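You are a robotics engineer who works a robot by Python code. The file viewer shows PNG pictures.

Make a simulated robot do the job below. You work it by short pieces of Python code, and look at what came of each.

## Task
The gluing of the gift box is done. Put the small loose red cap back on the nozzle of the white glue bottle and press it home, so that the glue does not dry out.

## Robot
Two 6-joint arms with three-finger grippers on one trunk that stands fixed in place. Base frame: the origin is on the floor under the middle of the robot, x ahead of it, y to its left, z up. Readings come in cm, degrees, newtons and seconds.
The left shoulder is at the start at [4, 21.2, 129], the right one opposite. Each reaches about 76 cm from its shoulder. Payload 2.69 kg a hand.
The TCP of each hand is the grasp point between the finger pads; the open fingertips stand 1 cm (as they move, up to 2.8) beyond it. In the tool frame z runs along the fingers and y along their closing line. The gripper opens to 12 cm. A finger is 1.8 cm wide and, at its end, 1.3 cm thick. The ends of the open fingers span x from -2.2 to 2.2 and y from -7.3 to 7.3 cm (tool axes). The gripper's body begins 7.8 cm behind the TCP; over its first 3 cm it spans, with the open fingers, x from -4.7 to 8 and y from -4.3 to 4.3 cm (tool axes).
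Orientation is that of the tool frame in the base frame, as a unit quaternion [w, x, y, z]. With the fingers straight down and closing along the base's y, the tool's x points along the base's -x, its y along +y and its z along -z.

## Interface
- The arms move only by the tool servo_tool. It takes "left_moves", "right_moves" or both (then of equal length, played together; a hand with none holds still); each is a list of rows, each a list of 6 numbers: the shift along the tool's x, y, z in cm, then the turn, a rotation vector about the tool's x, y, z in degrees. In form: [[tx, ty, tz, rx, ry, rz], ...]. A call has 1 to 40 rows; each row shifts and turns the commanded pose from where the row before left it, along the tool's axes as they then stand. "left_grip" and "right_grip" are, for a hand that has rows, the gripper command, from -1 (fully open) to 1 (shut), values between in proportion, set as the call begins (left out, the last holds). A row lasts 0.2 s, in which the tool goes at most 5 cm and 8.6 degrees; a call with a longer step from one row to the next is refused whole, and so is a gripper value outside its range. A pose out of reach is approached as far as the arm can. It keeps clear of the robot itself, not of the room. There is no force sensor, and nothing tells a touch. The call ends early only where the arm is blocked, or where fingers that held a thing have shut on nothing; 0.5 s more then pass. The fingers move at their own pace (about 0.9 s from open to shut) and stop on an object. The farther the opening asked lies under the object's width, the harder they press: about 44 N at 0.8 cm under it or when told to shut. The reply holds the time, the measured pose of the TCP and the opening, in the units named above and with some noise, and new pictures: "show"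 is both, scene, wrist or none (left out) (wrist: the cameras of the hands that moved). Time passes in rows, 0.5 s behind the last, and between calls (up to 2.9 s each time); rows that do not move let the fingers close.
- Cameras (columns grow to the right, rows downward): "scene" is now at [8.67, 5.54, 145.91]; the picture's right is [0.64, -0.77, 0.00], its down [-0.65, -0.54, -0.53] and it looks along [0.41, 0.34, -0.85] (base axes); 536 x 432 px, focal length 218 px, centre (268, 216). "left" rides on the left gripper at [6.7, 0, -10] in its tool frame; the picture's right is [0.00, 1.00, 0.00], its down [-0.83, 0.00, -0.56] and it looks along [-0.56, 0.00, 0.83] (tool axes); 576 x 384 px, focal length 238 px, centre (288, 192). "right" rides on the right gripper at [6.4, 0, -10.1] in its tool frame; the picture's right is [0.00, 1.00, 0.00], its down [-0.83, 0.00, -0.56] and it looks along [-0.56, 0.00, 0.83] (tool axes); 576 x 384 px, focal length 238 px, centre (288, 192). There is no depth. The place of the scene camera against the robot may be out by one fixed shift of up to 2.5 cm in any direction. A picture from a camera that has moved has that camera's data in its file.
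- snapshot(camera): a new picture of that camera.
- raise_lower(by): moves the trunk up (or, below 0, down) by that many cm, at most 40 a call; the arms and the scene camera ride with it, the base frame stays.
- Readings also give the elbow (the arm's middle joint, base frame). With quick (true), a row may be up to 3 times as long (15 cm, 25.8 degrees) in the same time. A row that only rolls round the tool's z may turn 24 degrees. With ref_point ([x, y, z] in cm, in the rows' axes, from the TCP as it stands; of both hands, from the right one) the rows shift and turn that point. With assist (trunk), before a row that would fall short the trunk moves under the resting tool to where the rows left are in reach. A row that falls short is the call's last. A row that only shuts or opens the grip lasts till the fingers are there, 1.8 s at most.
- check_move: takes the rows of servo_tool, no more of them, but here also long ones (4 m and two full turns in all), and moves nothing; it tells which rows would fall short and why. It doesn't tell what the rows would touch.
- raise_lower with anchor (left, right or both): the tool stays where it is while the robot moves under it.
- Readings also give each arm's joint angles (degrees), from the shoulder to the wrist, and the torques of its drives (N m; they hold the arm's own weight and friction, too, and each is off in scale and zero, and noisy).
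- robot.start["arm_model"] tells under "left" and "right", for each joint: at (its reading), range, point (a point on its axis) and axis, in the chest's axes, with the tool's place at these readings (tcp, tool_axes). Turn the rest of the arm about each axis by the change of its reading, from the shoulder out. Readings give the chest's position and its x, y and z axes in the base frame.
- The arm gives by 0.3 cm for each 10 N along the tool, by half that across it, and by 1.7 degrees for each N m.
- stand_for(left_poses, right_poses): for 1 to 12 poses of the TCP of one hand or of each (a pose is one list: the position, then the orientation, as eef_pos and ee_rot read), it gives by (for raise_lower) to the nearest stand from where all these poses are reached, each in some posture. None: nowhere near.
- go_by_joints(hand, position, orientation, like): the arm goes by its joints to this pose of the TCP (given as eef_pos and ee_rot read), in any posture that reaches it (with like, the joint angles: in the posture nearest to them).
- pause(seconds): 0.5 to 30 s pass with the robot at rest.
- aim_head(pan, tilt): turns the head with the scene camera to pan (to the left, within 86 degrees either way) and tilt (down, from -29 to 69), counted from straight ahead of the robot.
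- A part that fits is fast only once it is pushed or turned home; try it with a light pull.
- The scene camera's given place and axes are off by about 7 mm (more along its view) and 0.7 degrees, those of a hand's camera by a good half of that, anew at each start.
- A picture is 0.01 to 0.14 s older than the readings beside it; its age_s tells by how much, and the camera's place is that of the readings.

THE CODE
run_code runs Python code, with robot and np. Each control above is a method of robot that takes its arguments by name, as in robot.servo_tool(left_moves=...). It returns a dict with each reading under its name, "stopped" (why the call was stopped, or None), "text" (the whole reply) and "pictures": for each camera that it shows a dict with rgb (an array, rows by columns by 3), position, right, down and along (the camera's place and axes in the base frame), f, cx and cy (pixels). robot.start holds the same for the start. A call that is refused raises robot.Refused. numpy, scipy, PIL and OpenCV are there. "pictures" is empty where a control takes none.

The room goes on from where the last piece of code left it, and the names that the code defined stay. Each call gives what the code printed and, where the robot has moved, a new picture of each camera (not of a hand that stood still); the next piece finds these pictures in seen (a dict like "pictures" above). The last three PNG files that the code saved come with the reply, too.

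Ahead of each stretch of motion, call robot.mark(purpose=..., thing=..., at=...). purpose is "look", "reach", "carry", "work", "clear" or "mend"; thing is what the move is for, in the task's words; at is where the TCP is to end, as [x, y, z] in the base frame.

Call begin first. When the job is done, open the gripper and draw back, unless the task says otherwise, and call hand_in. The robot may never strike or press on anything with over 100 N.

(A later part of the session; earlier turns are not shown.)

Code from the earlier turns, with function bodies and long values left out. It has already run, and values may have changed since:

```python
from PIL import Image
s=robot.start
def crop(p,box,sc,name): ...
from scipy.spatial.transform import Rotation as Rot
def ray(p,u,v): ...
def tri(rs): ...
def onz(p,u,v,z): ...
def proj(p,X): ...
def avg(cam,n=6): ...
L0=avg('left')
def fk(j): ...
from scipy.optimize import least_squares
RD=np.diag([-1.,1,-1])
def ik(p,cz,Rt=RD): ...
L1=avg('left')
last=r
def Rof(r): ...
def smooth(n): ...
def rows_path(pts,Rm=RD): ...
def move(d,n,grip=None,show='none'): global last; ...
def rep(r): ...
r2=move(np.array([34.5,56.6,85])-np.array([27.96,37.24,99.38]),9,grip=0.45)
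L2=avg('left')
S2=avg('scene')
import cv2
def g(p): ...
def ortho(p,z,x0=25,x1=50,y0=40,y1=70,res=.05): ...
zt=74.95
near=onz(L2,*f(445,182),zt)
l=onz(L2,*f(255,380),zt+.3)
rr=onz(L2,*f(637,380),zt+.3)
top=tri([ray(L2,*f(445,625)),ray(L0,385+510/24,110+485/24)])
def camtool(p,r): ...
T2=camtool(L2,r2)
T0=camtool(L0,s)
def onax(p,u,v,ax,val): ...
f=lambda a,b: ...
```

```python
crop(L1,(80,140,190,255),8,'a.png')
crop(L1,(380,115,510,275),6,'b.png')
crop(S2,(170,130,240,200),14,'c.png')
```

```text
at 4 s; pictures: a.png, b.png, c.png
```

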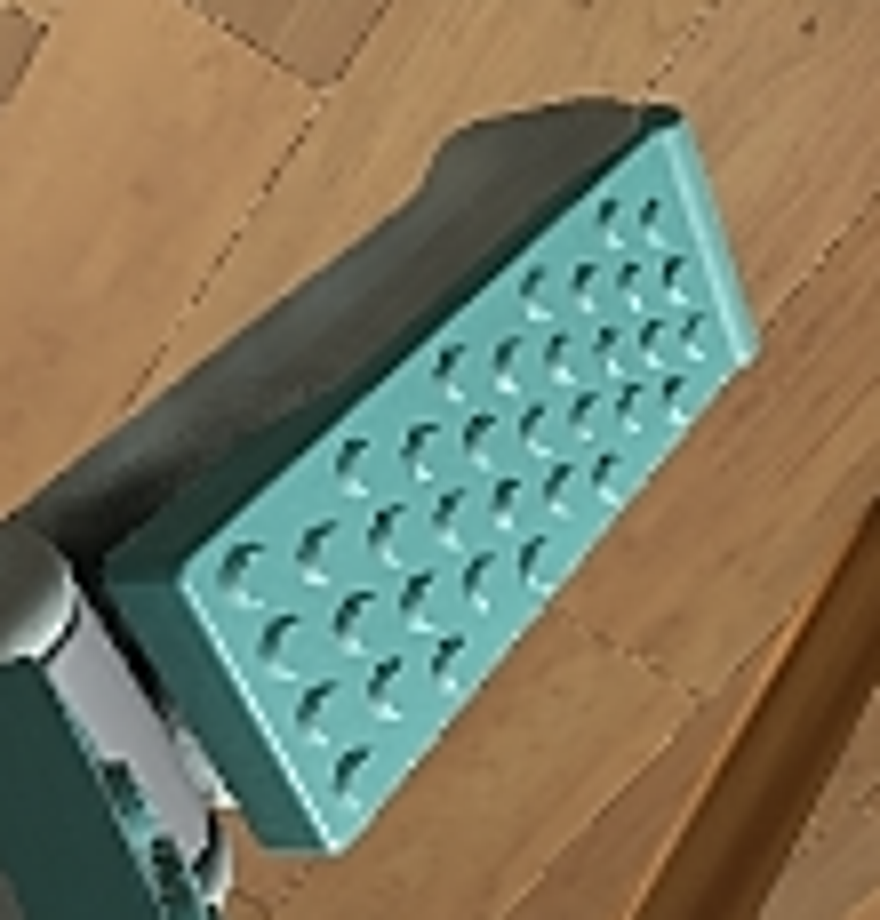

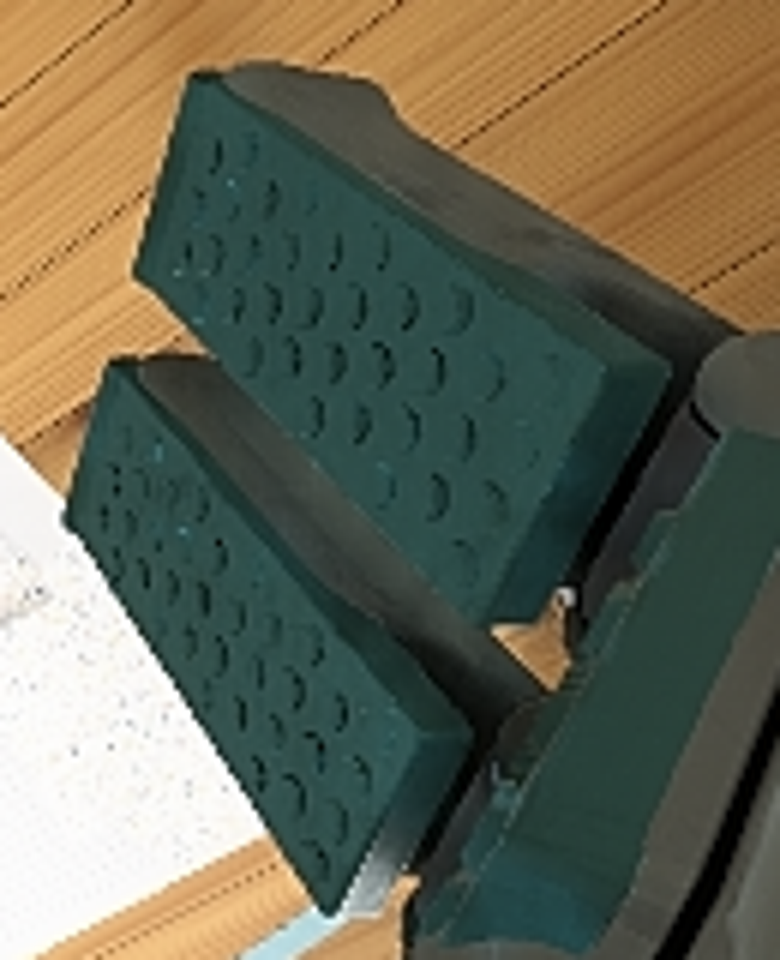

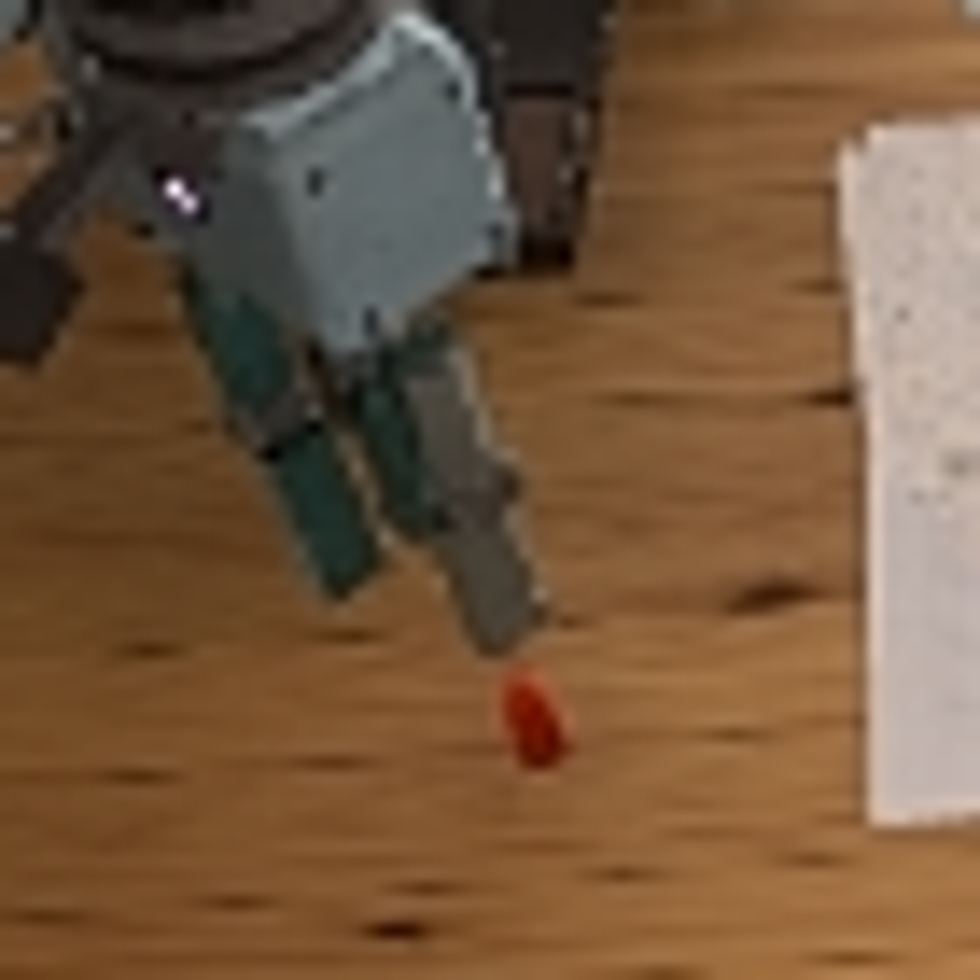

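```python
fa=lambda a,b:(80+a/8,140+b/8);fb=lambda a,b:(380+a/6,115+b/6);fc=lambda a,b:(220+a/7,105+b/7)
# (state,finger,near(+1)/far(-1),tip?,uv)
obs=[(0,0,1,1,fa(684,117)),(0,0,-1,1,fa(760,352)),(0,0,1,0,fa(182,583)),(0,0,-1,0,fa(337,856)),
(0,1,1,1,fb(192,76)),(0,1,-1,1,fb(133,273)),(0,1,1,0,fb(604,370)),(0,1,-1,0,fb(480,626)),
(0,-1,1,1,fb(108,364)),(0,-1,-1,1,fb(62,521)),(0,-1,1,0,fb(418,735)),(0,-1,-1,0,fb(328,918)),
(1,0,1,1,fc(250,250)),(1,0,-1,1,fc(268,440)),(1,0,1,0,fc(128,550)),(1,0,-1,0,fc(160,775)),
(1,1,1,1,fc(668,84)),(1,1,-1,1,fc(657,297)),(1,1,1,0,fc(778,340)),(1,1,-1,0,fc(755,608)),
(1,-1,1,1,fc(652,392)),(1,-1,-1,1,fc(640,560)),(1,-1,1,0,fc(742,728)),(1,-1,-1,0,fc(725,918))]
Tn={'position':np.array([6.73,0.03,-9.95]),'right':np.array([-0.0045,1,-0.002]),'down':np.array([-0.8307,-0.005,-0.5567]),'along':np.array([-0.5567,-0.0008,0.8307]),'f':237.7,'cx':288.,'cy':192.}
def cam_adj(p,t,rv):
    q=dict(p);q['position']=p['position']+t;Rm=Rot.from_rotvec(np.radians(rv)).as_matrix()
    for k in('right','down','along'):q[k]=Rm@p[k]
    return q
def res(x):
    t=x[:3];rv=x[3:6];e1,e0,wt,wp,c,z0,z1,ln=x[6:]
    cam=cam_adj(Tn,t,rv);o=[]
    for st,fg,nf,tip,uv in obs:
        op=(12.03,3.27)[st]
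        X=[fg*c+nf*(wt if tip else wp),(op/2+(e1 if tip else e0))*(1 if fg else -1),(z0,z1)[st]-(0 if tip else ln)]
        o+=list((proj(cam,X)-uv)/.4)
    return np.r_[o,t/.6,rv/.4,(c+wp-2.2)/.05,(wp-.9)/.05,(z0-1)/.08,e1/.3,e0/.3]
o=least_squares(res,[0]*6+[0,0,.9,.9,1.3,1,2.7,5]);print(o.x.round(2),o.cost);print(np.sqrt(np.diag(np.linalg.inv(o.jac.T@o.jac))).round(2));print(o.fun.round(1))
```

```text
[-0.77  0.24 -0.11  0.3  -0.    0.34  0.03  0.21  0.87  0.85  1.31  1.
  2.83  4.63] 12.959482329598567
[0.02 0.02 0.09 0.09 0.15 0.08 0.01 0.01 0.01 0.01 0.01 0.08 0.08 0.03]
[-0.2  0.9 -0.4  0.  -0.  -1.   0.6  0.1 -1.  -0.4 -0.   0.5  0.7  1.2
 -1.2 -0.5 -0.1 -0.3  0.4 -0.1  0.8  0.8  0.2 -0.7 -0.  -0.2 -0.3 -0.4
 -0.2  0.4  0.4  0.8 -0.1  0.  -0.2 -0.6  0.9 -0.  -0.3 -1.6 -0.3 -0.3
  0.7  1.   0.1 -1.3 -0.9  1.5 -1.3  0.4 -0.2  0.7 -0.   0.8 -0.8 -0.9
  0.   0.1  0.7]
at 4 s; pictures: none, as the robot has not moved
```

```python
CT=o.x[:3].copy();CR=o.x[3:6].copy()
def cor(p): return cam_adj(p,RD@CT,RD@CR)
TC=cam_adj(Tn,CT,CR)
A0,A1,A2=cor(L0),cor(L1),cor(L2)
print('corner',tri([ray(A0,270+464/6,100+280/6),ray(A1,290+390/6,110+306/6),ray(A2,395/2,339/2)]))
print('knot',tri([ray(A0,798/2,170/2),ray(A2,523/2,81/2)]))
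print('knot2',tri([ray(A0,270+690/6,100+397/6),ray(A2,562/2,406/2)]))
f=lambda a,b:(267+a/22,113+b/22)
top=tri([ray(A2,*f(445,625)),ray(A0,385+510/24,110+485/24)]);print('top',top)
print(onz(A2,*f(445,182),75.1),onz(A2,*f(255,380),75.4),onz(A2,*f(637,380),75.4))
print('tip',tri([ray(A0,270+358/6,100+757/6),ray(A1,290+281/6,110+877/6)]))
crop(L2,(100,280,165,345),14,'a.png')
crop(L1,(310,215,360,265),18,'b.png')
crop(L0,(305,190,350,235),20,'c.png')
```

```text
corner (array([39.23333737, 47.90710954, 74.86871674]), [0.09, 0.04, 0.09])
knot (array([28.8954702 , 54.78236717, 74.92065644]), [0.09, 0.09])
knot2 (array([43.47252644, 55.78722508, 74.53094259]), [0.07, 0.07])
top (array([35.39929383, 56.5744911 , 77.41968342]), [0.03, 0.03])
[34.51562275 56.55850697 75.1       ] [35.17533307 55.82638888 75.4       ] [35.18873409 57.2859744  75.4       ]
tip (array([47.29902935, 43.69793144, 87.37934645]), [0.02, 0.02])
at 4 s; pictures: a.png, b.png, c.png
```

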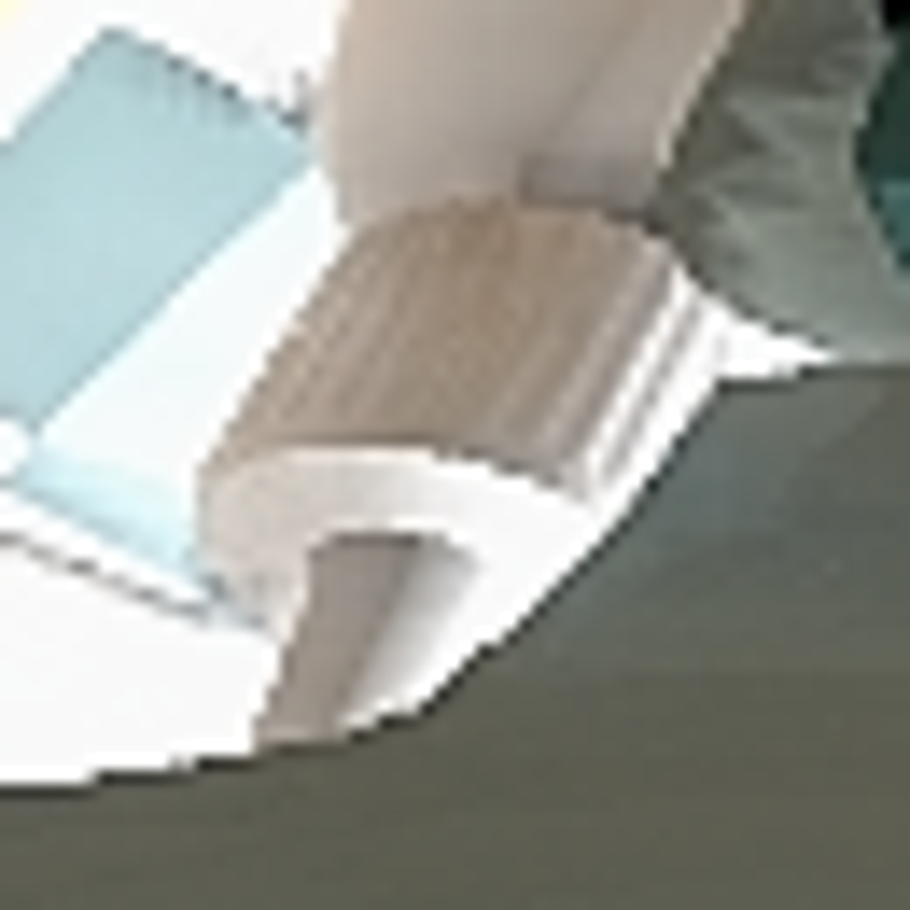

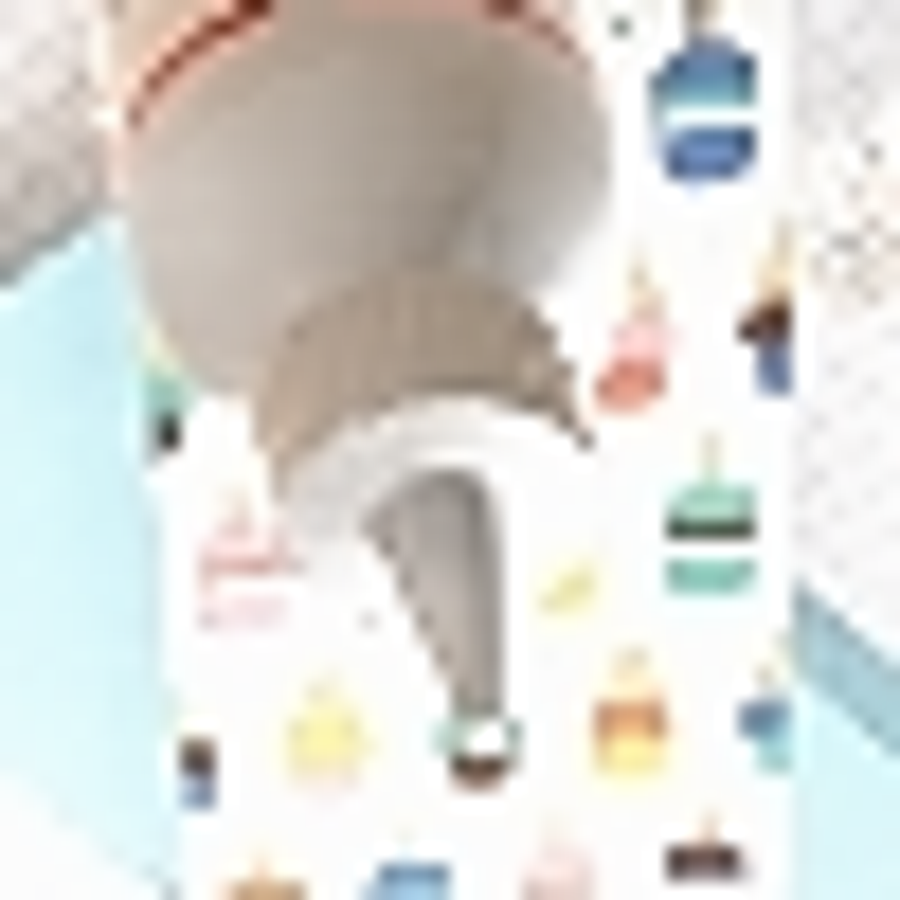

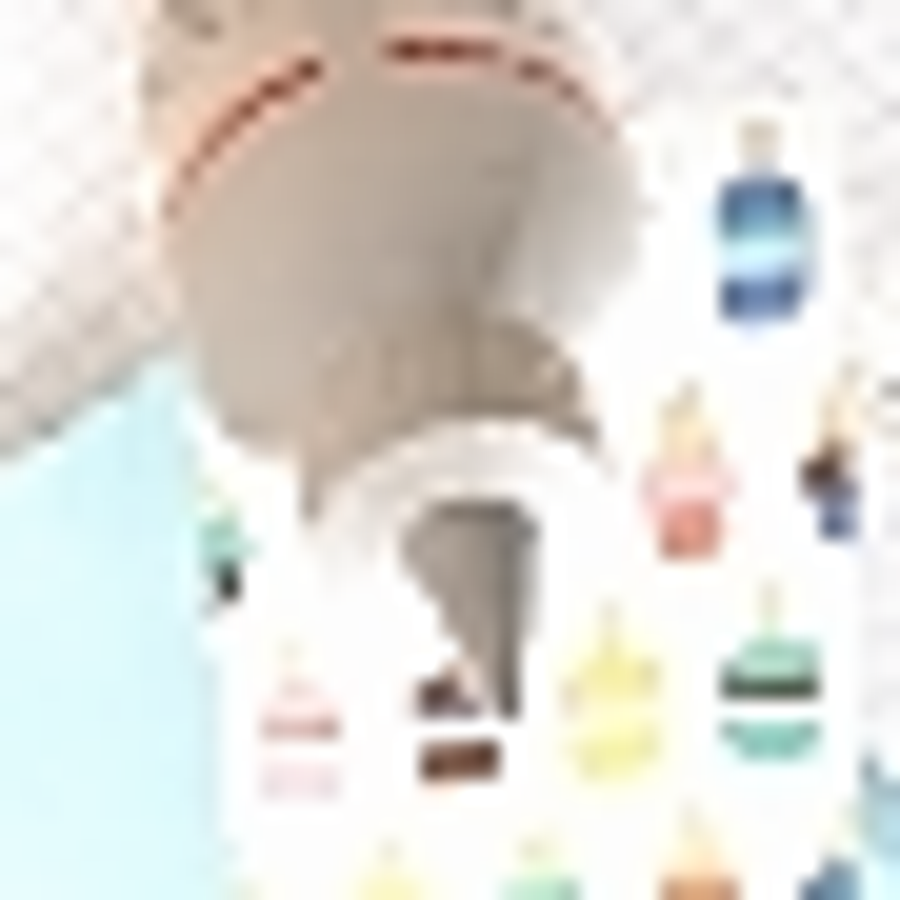

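```python
robot.mark(purpose='reach',thing='small loose red cap',at=[35.3,56.57,78.2])
r3=move(np.array([35.3,56.57,80.6])-np.array([34.44,56.52,84.9]),4)
L3=avg('left');A3=cor(L3);S3=avg('scene')
print({k:L3[k] for k in ('position','right','down','along')})
c=proj(A3,[35.3,56.57,76.2]);print(c)
b3=(int(c[0])-25,int(c[1])-25);print(b3)
crop(L3,(b3[0],b3[1],b3[0]+50,b3[1]+50),18,'a.png')
```

```text
{'stopped': None, 'time': 4.8, 'left_eef_pos': [35.34, 56.53, 80.84], 'left_ee_rot': [-0.001, 0.001, 1.0, 0.0], 'left_opening': 3.24, 'left_joint angles': [29.0, 47.2, 0.0, 44.8, 40.0, -85.2, -31.6], 'left_joint torques': [7.88, 10.16, -0.17, 4.34, 0.09, 0.11, 0.01], 'chest position': [0.03, -0.03, 123.0]}
{'position': array([28.6 , 56.68, 90.65]), 'right': array([0.0044, 1.    , 0.0025]), 'down': array([ 0.8307, -0.0051,  0.5567]), 'along': array([ 5.567e-01, -4.000e-04, -8.307e-01])}
[284.12896462 143.00777098]
(259, 118)
at 5 s; pictures: scene, left, a.png
```

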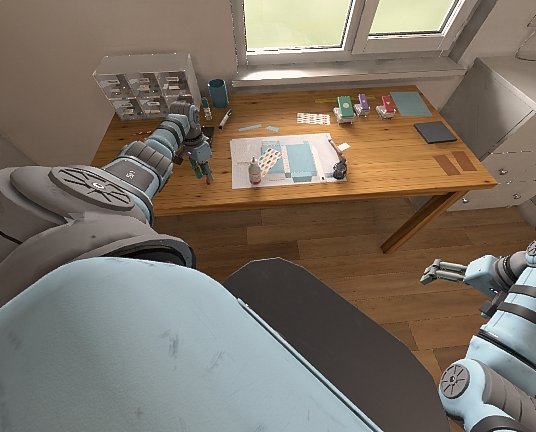

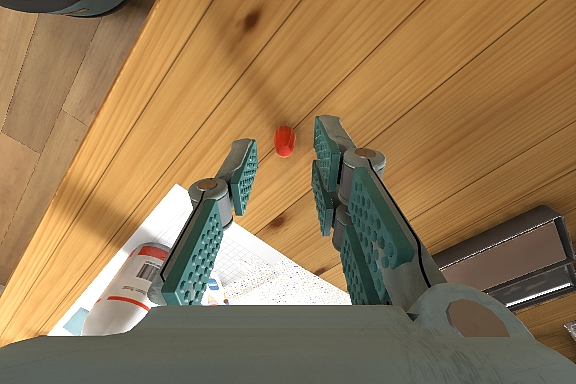

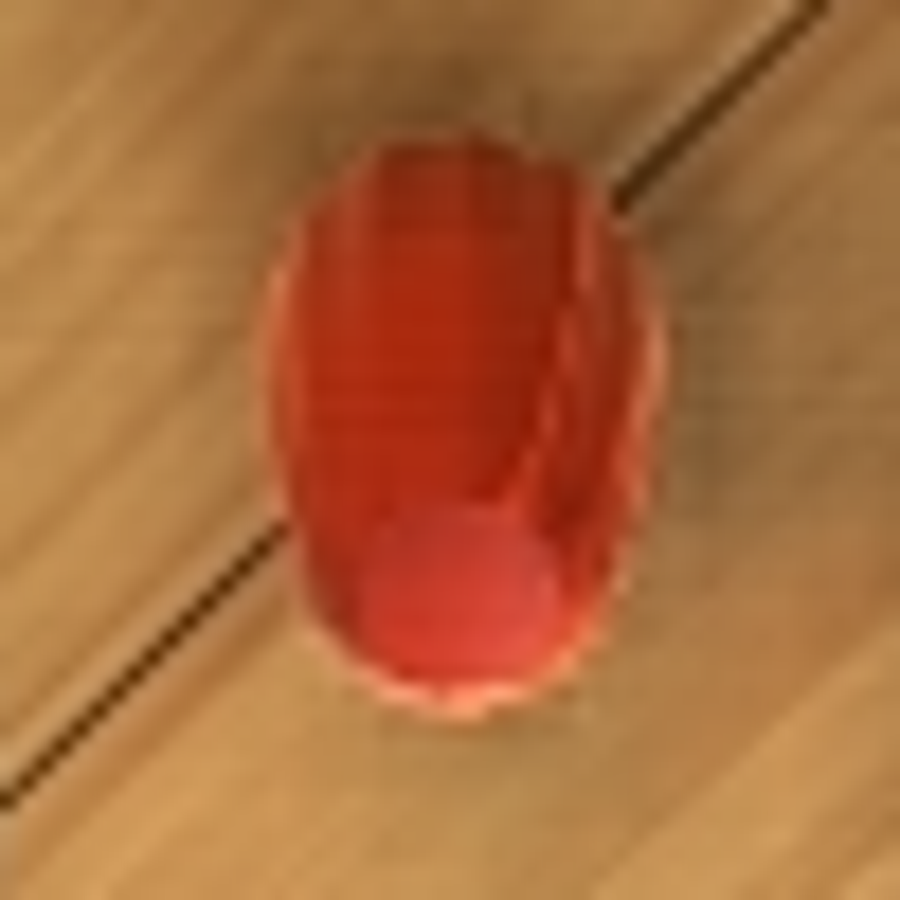

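```python
f3=lambda a,b:(b3[0]+a/18,b3[1]+b/18)
top=tri([ray(A2,*f(445,625)),ray(A0,385+510/24,110+485/24),ray(A3,*f3(461,603))]);print('top',top)
for zt in (74.8,75.0):
    print(onz(A3,*f3(465,130),zt),onz(A3,*f3(268,340),zt+.2),onz(A3,*f3(663,340),zt+.2))
print('corner',tri([ray(A0,270+464/6,100+280/6),ray(A2,395/2,339/2),ray(A3,177,183.5)]))
print('knot',tri([ray(A0,798/2,170/2),ray(A2,523/2,81/2),ray(A3,251.5,20)]))
print(onz(A3,*f3(461,603),77.5))
```

```text
top (array([35.405801  , 56.59688073, 77.36106647]), [0.03, 0.04, 0.03])
[34.59166494 56.60865187 74.8       ] [35.33549666 55.84196075 75.        ] [35.34953513 57.35780445 75.        ]
[34.52617789 56.61257558 75.        ] [35.25973765 55.85566518 75.2       ] [35.27359794 57.35226964 75.2       ]
corner (array([39.22532408, 47.94632099, 74.81099682]), [0.11, 0.09, 0.06])
knot (array([28.85899937, 54.82992326, 74.85519649]), [0.15, 0.06, 0.11])
[35.31163031 56.61971157 77.5       ]
at 5 s; pictures: none, as the robot has not moved
```

```python
robot.mark(purpose='reach',thing='small loose red cap',at=[35.34,56.6,78.2])
r4=move(np.array([0.0,0.03,-2.62]),3)
L4=avg('left');A4=cor(L4)
crop(L4,(235,105,345,215),9,'a.png')
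c=proj(A4,[35.36,56.6,77.4]);print(c,(c-[235,105])*9)
r5=robot.servo_tool(left_moves=[[0]*6],left_grip=1.0);rep(r5)
L5=avg('left');A5=cor(L5);S5=avg('scene')
crop(L5,(235,105,345,215),9,'b.png')
```

```text
{'stopped': None, 'time': 5.8, 'left_eef_pos': [35.28, 56.5, 78.1], 'left_ee_rot': [0.0, 0.001, 1.0, 0.0], 'left_opening': 3.24, 'left_joint angles': [31.9, 44.6, 0.0, 35.8, 37.2, -79.5, -35.4], 'left_joint torques': [8.47, 9.85, -0.16, 3.99, 0.12, 0.0, -0.04], 'chest position': [0.04, -0.03, 123.0]}
[286.17421887 171.20699435] [460.56796986 595.86294915]
{'stopped': None, 'time': 6.5, 'left_eef_pos': [35.29, 56.51, 78.08], 'left_ee_rot': [-0.001, 0.001, 1.0, 0.0], 'left_opening': 1.41, 'left_joint angles': [32.1, 44.5, 0.0, 35.5, 37.1, -79.4, -35.6], 'left_joint torques': [8.26, 9.57, -0.21, 3.77, 0.1, 0.07, -0.1], 'chest position': [0.02, -0.03, 123.0]}
at 7 s; pictures: scene, left, a.png, b.png
```

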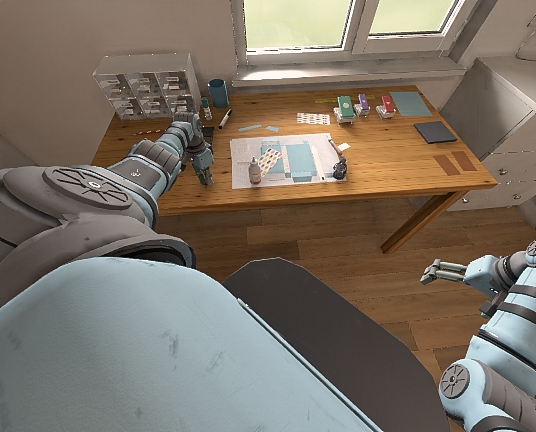

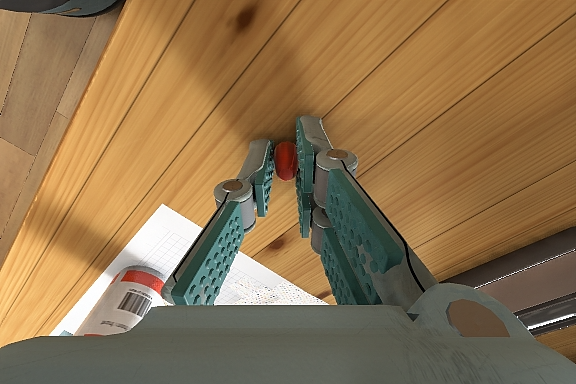

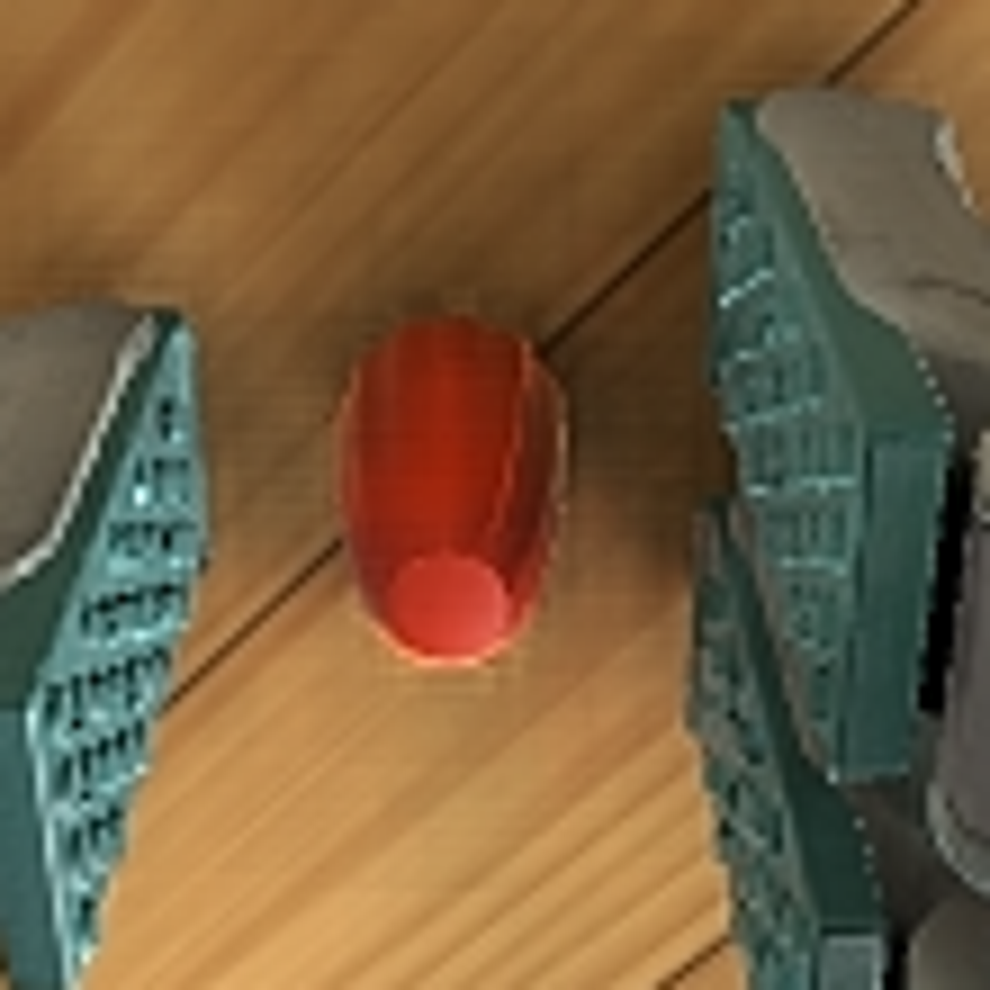

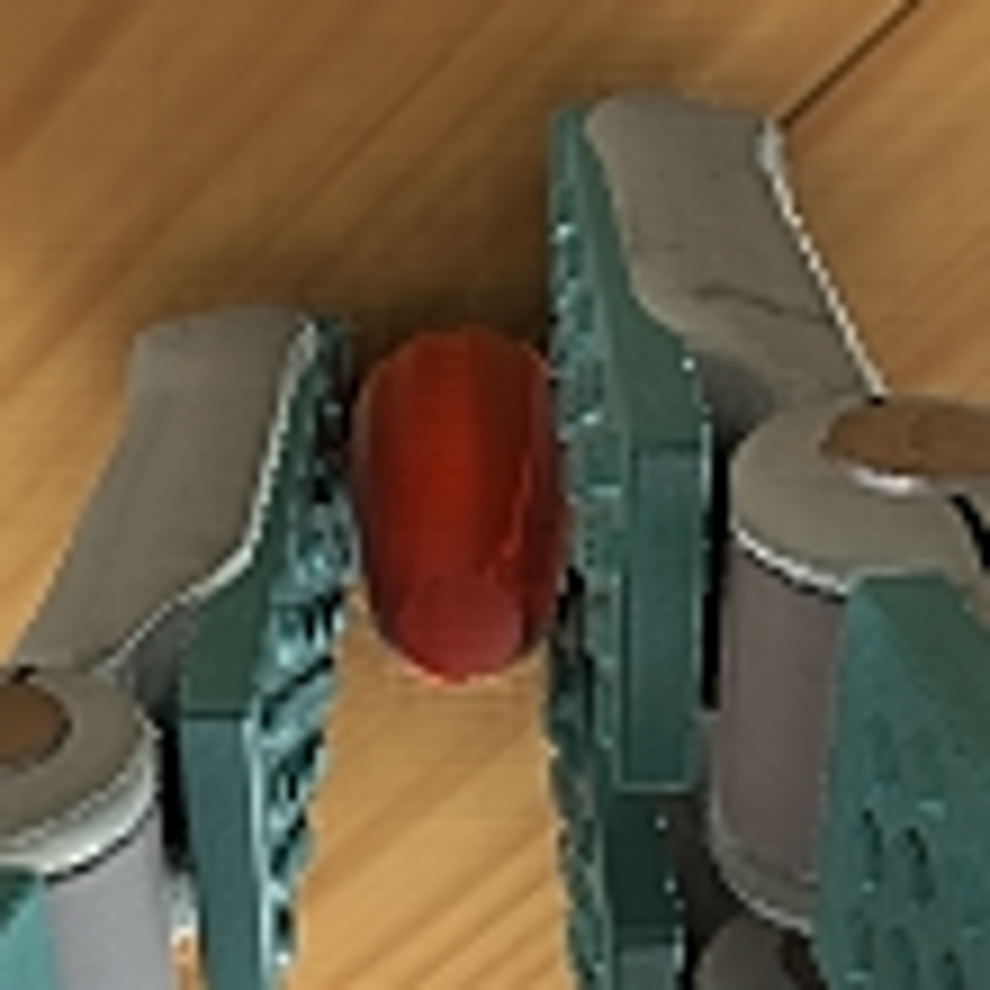

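```python
robot.mark(purpose='carry',thing='small loose red cap',at=[47.3,43.7,91.5])
def bez(P,n):
    t=smooth(n)[:,None];P=np.array(P,float)
    return (1-t)**3*P[0]+3*(1-t)**2*t*P[1]+3*(1-t)*t**2*P[2]+t**3*P[3]
pts=bez([[35.3,56.55,78.05],[35.3,56.55,87],[40,55,92.8],[45.3,49.2,92.8]],10)
r6=robot.servo_tool(left_moves=rows_path(pts));rep(r6)
L6=avg('left');A6=cor(L6);S6=avg('scene')
c=proj(A6,[47.3,43.7,86]);b6=(int(c[0])-35,int(c[1])-45);print(b6)
crop(L6,(b6[0],b6[1],b6[0]+80,b6[1]+80),12,'a.png')
crop(L6,(235,105,345,215),9,'b.png')
```

```text
{'stopped': None, 'time': 8.9, 'left_eef_pos': [45.3, 49.22, 92.72], 'left_ee_rot': [-0.001, 0.001, 1.0, 0.0], 'left_opening': 1.41, 'left_joint angles': [51.4, 36.9, 0.0, 50.4, 22.9, -106.4, -23.7], 'left_joint torques': [11.83, 5.82, -0.32, 4.82, 0.11, -0.04, -0.03], 'chest position': [0.03, -0.04, 123.0]}
(180, 112)
at 9 s; pictures: scene, left, a.png, b.png
```

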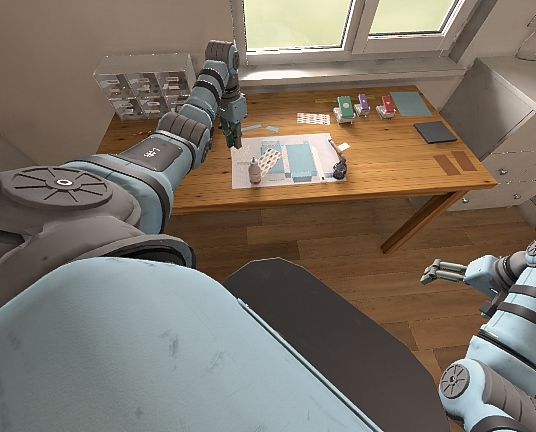

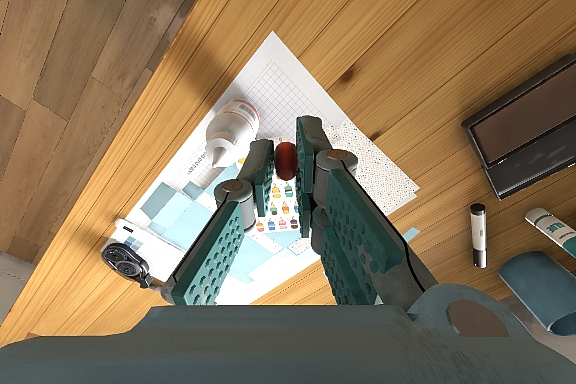

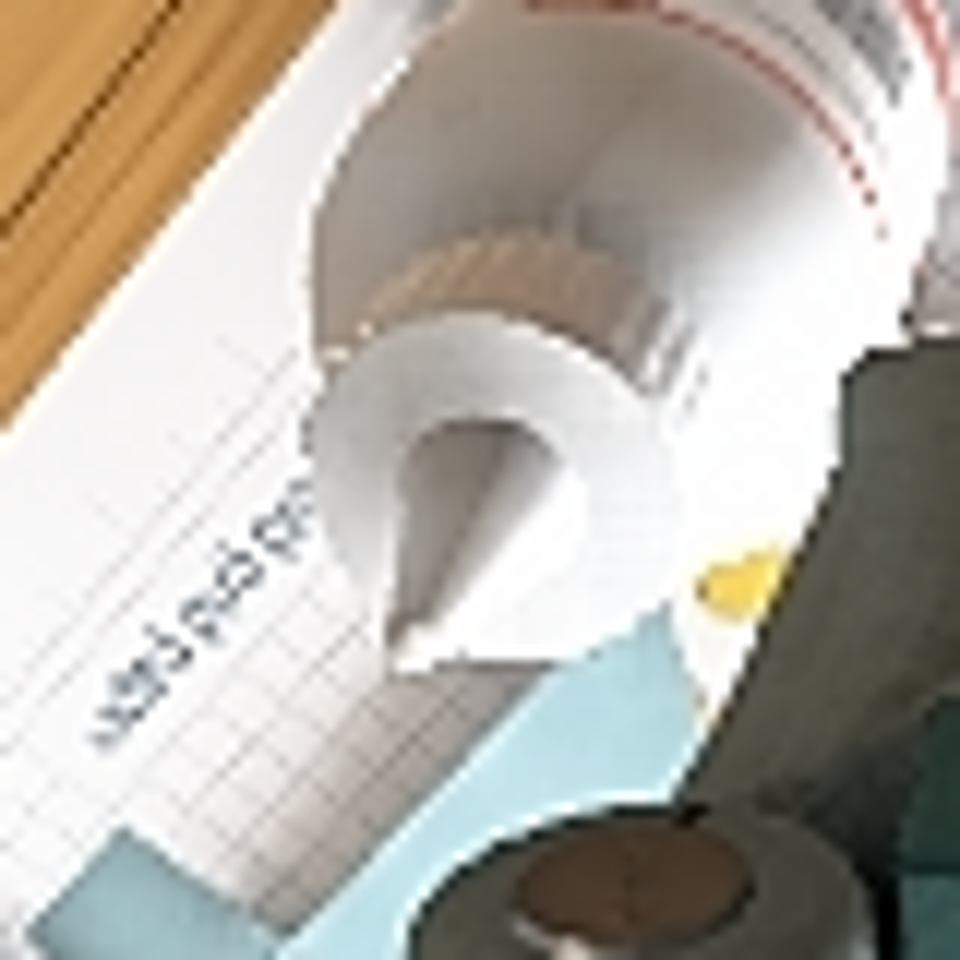

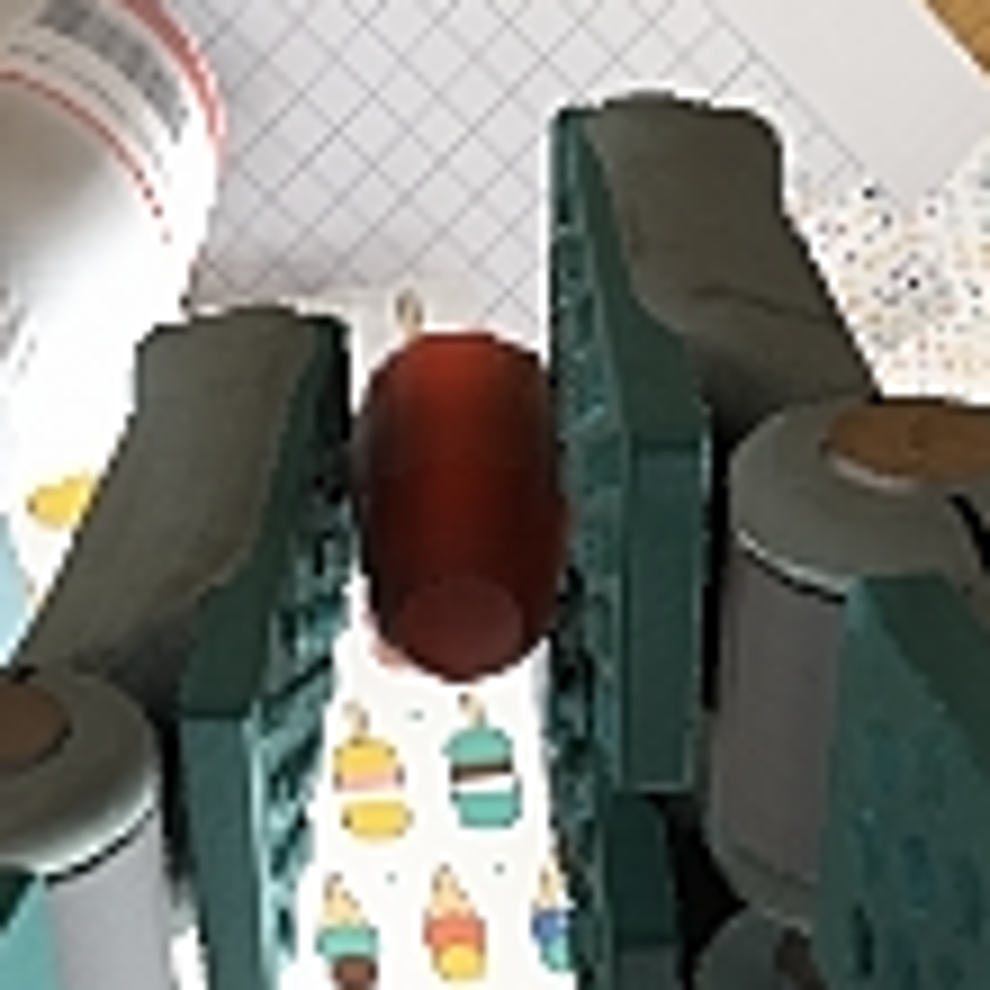

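```python
f6=lambda a,b:(b6[0]+a/12,b6[1]+b/12)
f1=lambda a,b:(310+a/18,215+b/18);f0=lambda a,b:(305+a/20,190+b/20);f2=lambda a,b:(100+a/14,280+b/14)
print('tip',tri([ray(A0,*f0(500,730)),ray(A1,*f1(480,737)),ray(A6,*f6(410,647))]))
print('nbase',tri([ray(A0,*f0(472,565)),ray(A1,*f1(440,535)),ray(A6,*f6(490,510)),ray(A2,*f2(408,590))]))
# bundle adjustment on the table plane, matches from rectified patches
views=[L0,L1,L2,L3,L4,L6]
def handmask(p):
    m=np.ones((384,576),np.uint8)*255;m[295:]=0
    if p is L0 or p is L1:
        m[145:,20:185]=0;m[118:,382:]=0
    else:
        cv2.fillPoly(m,[np.array([[225,130],[290,108],[350,108],[395,150],[450,300],[135,300],[180,175]])],0);m[275:,400:]=0
    q=dict(p);q['rgb']=m;return q
X0,X1,Y0,Y1,RS=22,72,22,80,.08
orth=[(cv2.cvtColor(ortho(cor(p),74.9,X0,X1,Y0,Y1,RS),cv2.COLOR_RGB2GRAY).astype(np.float32),ortho(cor(handmask(p)),74.9,X0,X1,Y0,Y1,RS)>250) for p in views]
orth=[(cv2.GaussianBlur(a,(0,0),1.3)-cv2.GaussianBlur(a,(0,0),8),m) for a,m in orth]
M=[];h=16;sr=8
for i in range(len(views)):
  for j in range(i+1,len(views)):
    a,ma=orth[i];b,mb=orth[j]
    mm=cv2.erode((ma&mb).astype(np.uint8),np.ones((2*(h+sr)+3,)*2,np.uint8),borderValue=0)
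    cs=cv2.goodFeaturesToTrack(a,80,.004,20,mask=mm,blockSize=15)
    if cs is None: continue
    for u,v in cs[:,0].astype(int):
        cc=cv2.matchTemplate(b[v-h-sr:v+h+sr+1,u-h-sr:u+h+sr+1],a[v-h:v+h+1,u-h:u+h+1],cv2.TM_CCOEFF_NORMED)
        _,mx,_,(x,y)=cv2.minMaxLoc(cc)
        if mx<.85 or min(x,y)==0 or max(x,y)==2*sr: continue
        H=np.array([[cc[y,x+1]+cc[y,x-1]-2*mx,(cc[y+1,x+1]+cc[y-1,x-1]-cc[y+1,x-1]-cc[y-1,x+1])/4],[0,cc[y+1,x]+cc[y-1,x]-2*mx]]);H[1,0]=H[0,1]
        if np.linalg.eigvalsh(-H)[0]<.012: continue
        dd=-np.linalg.solve(H,[(cc[y,x+1]-cc[y,x-1])/2,(cc[y+1,x]-cc[y-1,x])/2])
        Pa=[X0+v*RS,Y0+u*RS,74.9];Pb=[X0+(v+y-sr+dd[1])*RS,Y0+(u+x-sr+dd[0])*RS,74.9]
        M.append((i,j,proj(cor(views[i]),Pa),proj(cor(views[j]),Pb)))
from collections import Counter
print(len(M),Counter((m[0],m[1]) for m in M))
def cams(x):
    d=x[15:].reshape(-1,6)
    return [cam_adj(p,RD@x[:3]+d[k,:3],RD@x[3:6]+d[k,3:]) for k,p in enumerate(views)]
def res2(x):
    C=cams(x);out=[]
    for i,j,a,b in M: out+=list((proj(C[i],onz(C[j],*b,x[14]))-a)/.3)
    d=x[15:].reshape(-1,6)
    return np.r_[res(x[:14]),out,(d[:,:3]/.05).ravel(),(d[:,3:]/.1).ravel()]
ob=least_squares(res2,np.r_[o.x,74.9,np.zeros(6*len(views))],loss='soft_l1')
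print(ob.x[:15].round(2));print(np.sqrt(np.diag(np.linalg.inv(ob.jac.T@ob.jac)))[:15].round(2));print(ob.x[15:].reshape(-1,6).round(2),np.median(np.abs(ob.fun)))
C=cams(ob.x)
print('tip',tri([ray(C[0],*f0(500,730)),ray(C[1],*f1(480,737)),ray(C[5],*f6(410,647))]))
print('nbase',tri([ray(C[0],*f0(472,565)),ray(C[1],*f1(440,535)),ray(C[5],*f6(490,510)),ray(C[2],*f2(408,590))]))
f4=lambda a,b:(235+a/9,105+b/9)
print('captop',tri([ray(C[2],*f(445,625)),ray(C[0],385+510/24,110+485/24),ray(C[3],*f3(461,603)),ray(C[4],*f4(449,608))]))
print('capbase',onz(C[4],*f4(452,312),ob.x[14]),onz(C[4],*f4(338,440),ob.x[14]+.2),onz(C[4],*f4(566,440),ob.x[14]+.2))
```

```text
tip (array([47.56372419, 43.80261882, 87.08690328]), [0.06, 0.03, 0.08])
nbase (array([47.58565552, 43.82491805, 84.97815192]), [0.1, 0.03, 0.05, 0.08])
226 Counter({(0, 1): 44, (0, 2): 20, (1, 2): 20, (2, 3): 19, (0, 3): 17, (2, 5): 17, (1, 5): 16, (1, 3): 14, (2, 4): 12, (3, 4): 12, (0, 5): 10, (0, 4): 9, (4, 5): 6, (1, 4): 5, (3, 5): 5})
[-8.100e-01  2.300e-01 -1.800e-01  2.800e-01  3.100e-01  3.100e-01
  4.000e-02  2.100e-01  8.700e-01  8.500e-01  1.310e+00  1.000e+00
  2.850e+00  4.670e+00  7.481e+01]
[0.02 0.02 0.09 0.07 0.1  0.07 0.01 0.01 0.01 0.01 0.01 0.08 0.08 0.02
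 0.11]
[[ 0.02 -0.1  -0.01 -0.01 -0.03 -0.02]
 [-0.02  0.06 -0.01 -0.12  0.   -0.1 ]
 [ 0.   -0.07 -0.02  0.15 -0.01  0.02]
 [ 0.03  0.05  0.06 -0.09  0.34 -0.11]
 [-0.12  0.05 -0.01 -0.01  0.04  0.08]
 [ 0.02 -0.03  0.    0.13 -0.01  0.15]] 1.3341562200108115
tip (array([47.64086599, 43.77647169, 86.86572266]), [0.06, 0.02, 0.05])
nbase (array([47.59260878, 43.79417116, 84.83847395]), [0.07, 0.02, 0.04, 0.05])
captop (array([35.38242417, 56.58730123, 77.2333857 ]), [0.04, 0.02, 0.04, 0.01])
capbase [34.51488732 56.58724081 74.80540356] [35.3299118  55.81034251 75.00540356] [35.34396498 57.34075556 75.00540356]
at 9 s; pictures: none, as the robot has not moved
```

```python
CT=ob.x[:3].copy();CR=ob.x[3:6].copy();TC=cam_adj(Tn,CT,CR)
ct=onax(TC,*f4(463,628),2,0.85);cn=onax(TC,*f4(464,328),2,3.29);print(ct,cn)
capT=np.array([(ct[0]+cn[0]-.77)/2,(ct[1]+cn[1])/2,3.29]);print(capT)
goal=np.array([47.6,43.79,87.7])-RD@capT;print(goal)
robot.mark(purpose='carry',thing='small loose red cap',at=[float(a) for a in goal])
P=np.array(r6['left_eef_pos'])
pts=bez([P,P+(goal-P)*[.5,.5,0],goal+[0,0,1.7],goal],6)
r7=robot.servo_tool(left_moves=rows_path(pts));rep(r7)
L7=avg('left');A7=cor(L7);S7=avg('scene')
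print({k:L7[k] for k in ('position','right','down','along')})
from PIL import ImageDraw
def over(p,cam,box,sc,circ,name):
    im=Image.fromarray(np.asarray(p['rgb']).astype(np.uint8)).crop(box);im=im.resize((im.width*sc,im.height*sc),Image.BICUBIC);d=ImageDraw.Draw(im)
    for c,rad,col in circ:
        for a in np.linspace(0,2*np.pi,48):
            u=(proj(cam,np.array(c)+[rad*np.cos(a),rad*np.sin(a),0])-box[:2])*sc;d.ellipse([u[0]-1.5,u[1]-1.5,u[0]+1.5,u[1]+1.5],fill=col)
    im.save(name)
circ=[([47.6,43.79,84.85],1.2,'blue'),([47.6,43.79,84.85],.6,'lime'),([47.6,43.79,86.9],.15,'yellow'),([47.6,43.79,75.3],2.1,'cyan')]
over(L7,A7,(240,85,335,190),9,circ,'a.png')
over(L6,C[5],(185,85,280,190),9,circ,'b.png')
crop(S7,(225,130,285,190),15,'c.png')
```

```text
[-0.25  0.09  0.85] [0.64 0.09 3.29]
[-0.19  0.09  3.29]
[47.41 43.7  90.99]
{'stopped': None, 'time': 10.6, 'left_eef_pos': [47.46, 43.84, 90.96], 'left_ee_rot': [0.001, 0.001, 1.0, 0.002], 'left_opening': 1.41, 'left_joint angles': [49.4, 29.7, 0.0, 54.8, 19.6, -107.0, -17.5], 'left_joint torques': [12.29, 4.73, -0.46, 4.8, 0.16, -0.02, -0.04], 'chest position': [0.03, -0.04, 123.0]}
{'position': array([ 40.73,  43.77, 101.01]), 'right': array([0.0042, 1.    , 0.0036]), 'down': array([ 0.8303, -0.0055,  0.5574]), 'along': array([ 5.574e-01,  7.000e-04, -8.303e-01])}
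at 11 s; pictures: scene, left, a.png, b.png, c.png
```

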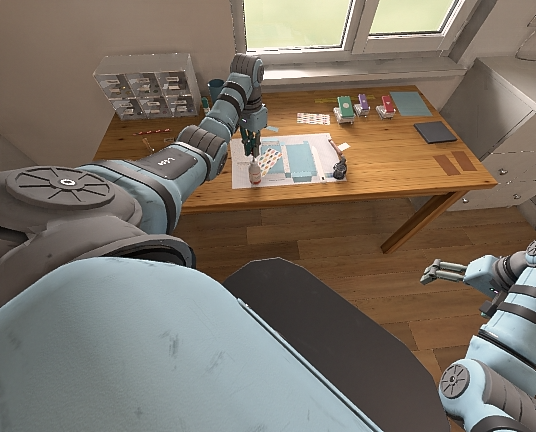

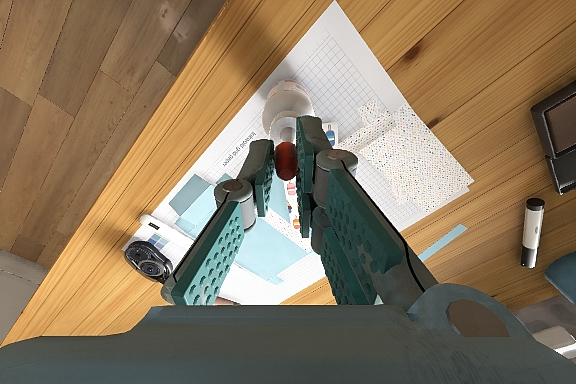

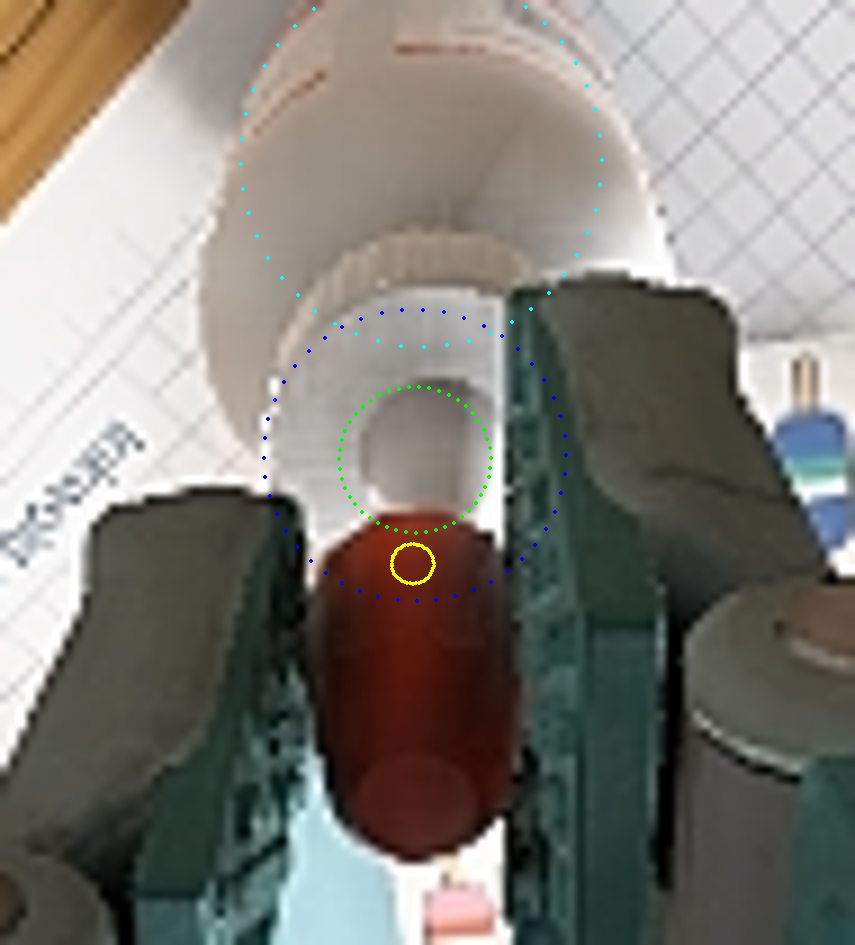

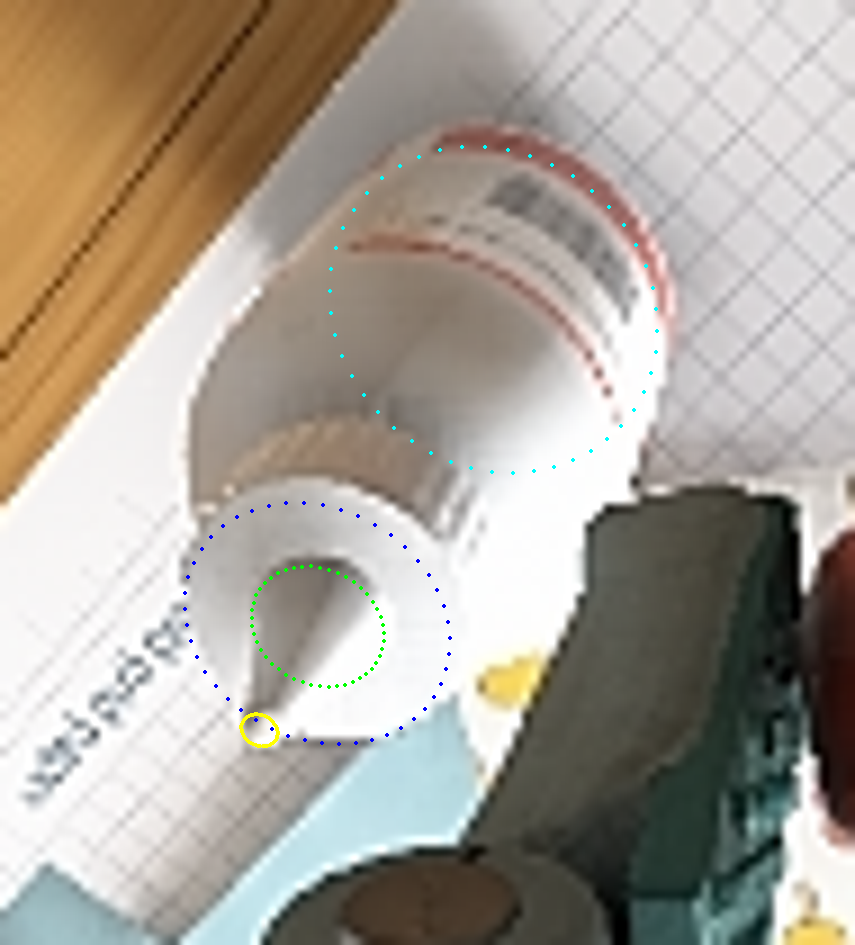

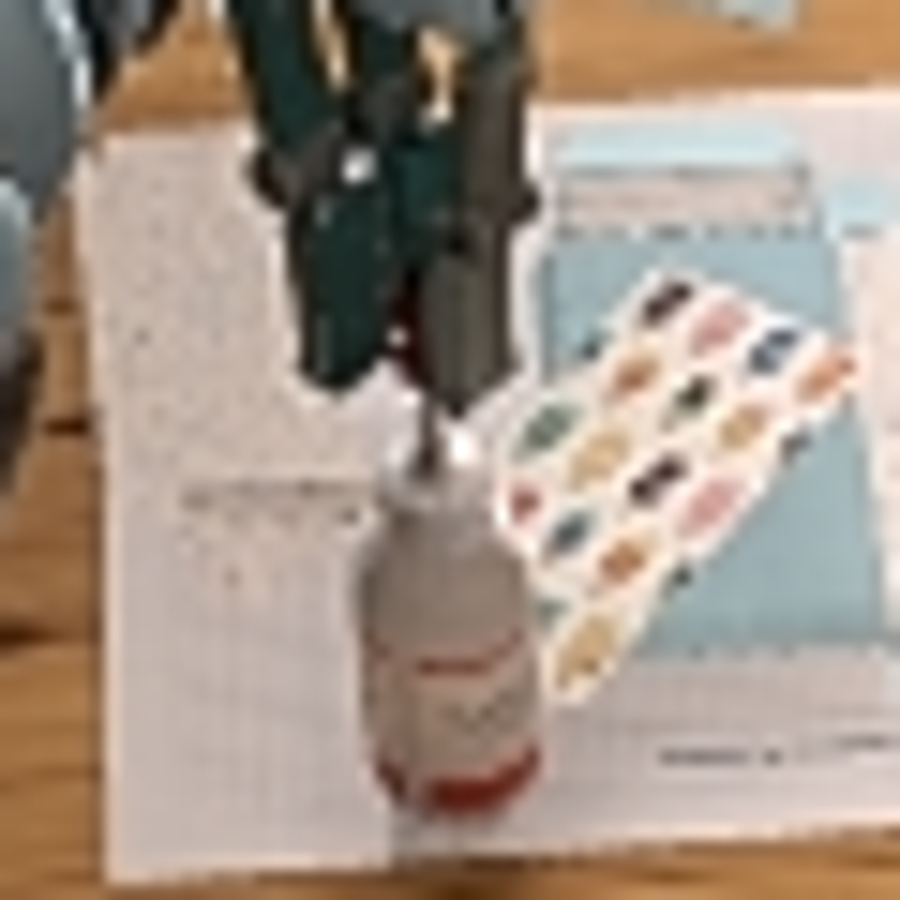

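```python
f7=lambda a,b:(240+a/9,85+b/9)
for z in (6.0,6.15,6.3): print(onax(TC,*f7(435,452),2,z),onax(TC,*f7(435,378),2,z),onax(TC,*f7(360,452),2,z),onax(TC,*f7(435,287),2,z+.15),onax(TC,*f7(275,440),2,z+.15))
print('nbase',tri([ray(C[0],*f0(472,565)),ray(C[1],*f1(440,535)),ray(C[5],*f6(490,510)),ray(C[2],*f2(408,590)),ray(A7,*f7(435,452))]))
print('nbase67',tri([ray(A6,*f6(490,510)),ray(A7,*f7(435,452))]))
print(Rof(r7).round(4))
# scene cross-check: its shift from the cap on the table and the paper's corner
fs=lambda a,b:(225+a/15,130+b/15)
print(proj(S7,[47.55,43.85,86.9]),fs(428,405),proj(S7,[39.2,47.95,74.85]),fs(108,884))
P=np.array(r7['left_eef_pos'])
print(proj(S7,P+RD@[2.2,.72,2.85]),fs(338,392),proj(S7,P+RD@[.4,.72,2.85]),fs(388,350),proj(S7,P+RD@[.85,-1.9,2.7]),fs(458,413))
```

```text
[0.03 0.18 6.  ] [0.61 0.19 6.  ] [ 0.03 -0.4   6.  ] [1.26 0.2  6.15] [ 0.08 -1.07  6.15]
[-0.03  0.18  6.15] [0.56 0.19 6.15] [-0.02 -0.41  6.15] [1.22 0.19 6.3 ] [ 0.03 -1.09  6.3 ]
[-0.08  0.18  6.3 ] [0.51 0.19 6.3 ] [-0.08 -0.41  6.3 ] [1.18 0.19 6.45] [-0.03 -1.1   6.45]
nbase (array([47.55657779, 43.83141503, 84.86493213]), [0.09, 0.04, 0.02, 0.06, 0.12])
nbase67 (array([47.35935248, 43.95472917, 85.33417596]), [0.01, 0.01])
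[[-1.     0.002  0.002]
 [ 0.002  1.     0.004]
 [-0.002  0.004 -1.   ]]
[254.29545713 162.28293456] (253.53333333333333, 157.0) [233.11866403 193.18003089] (232.2, 188.93333333333334)
[247.89183541 162.42422702] (247.53333333333333, 156.13333333333333) [251.53687638 159.44455103] (250.86666666666667, 153.33333333333334) [256.52106057 163.47669957] (255.53333333333333, 157.53333333333333)
at 11 s; pictures: none, as the robot has not moved
```

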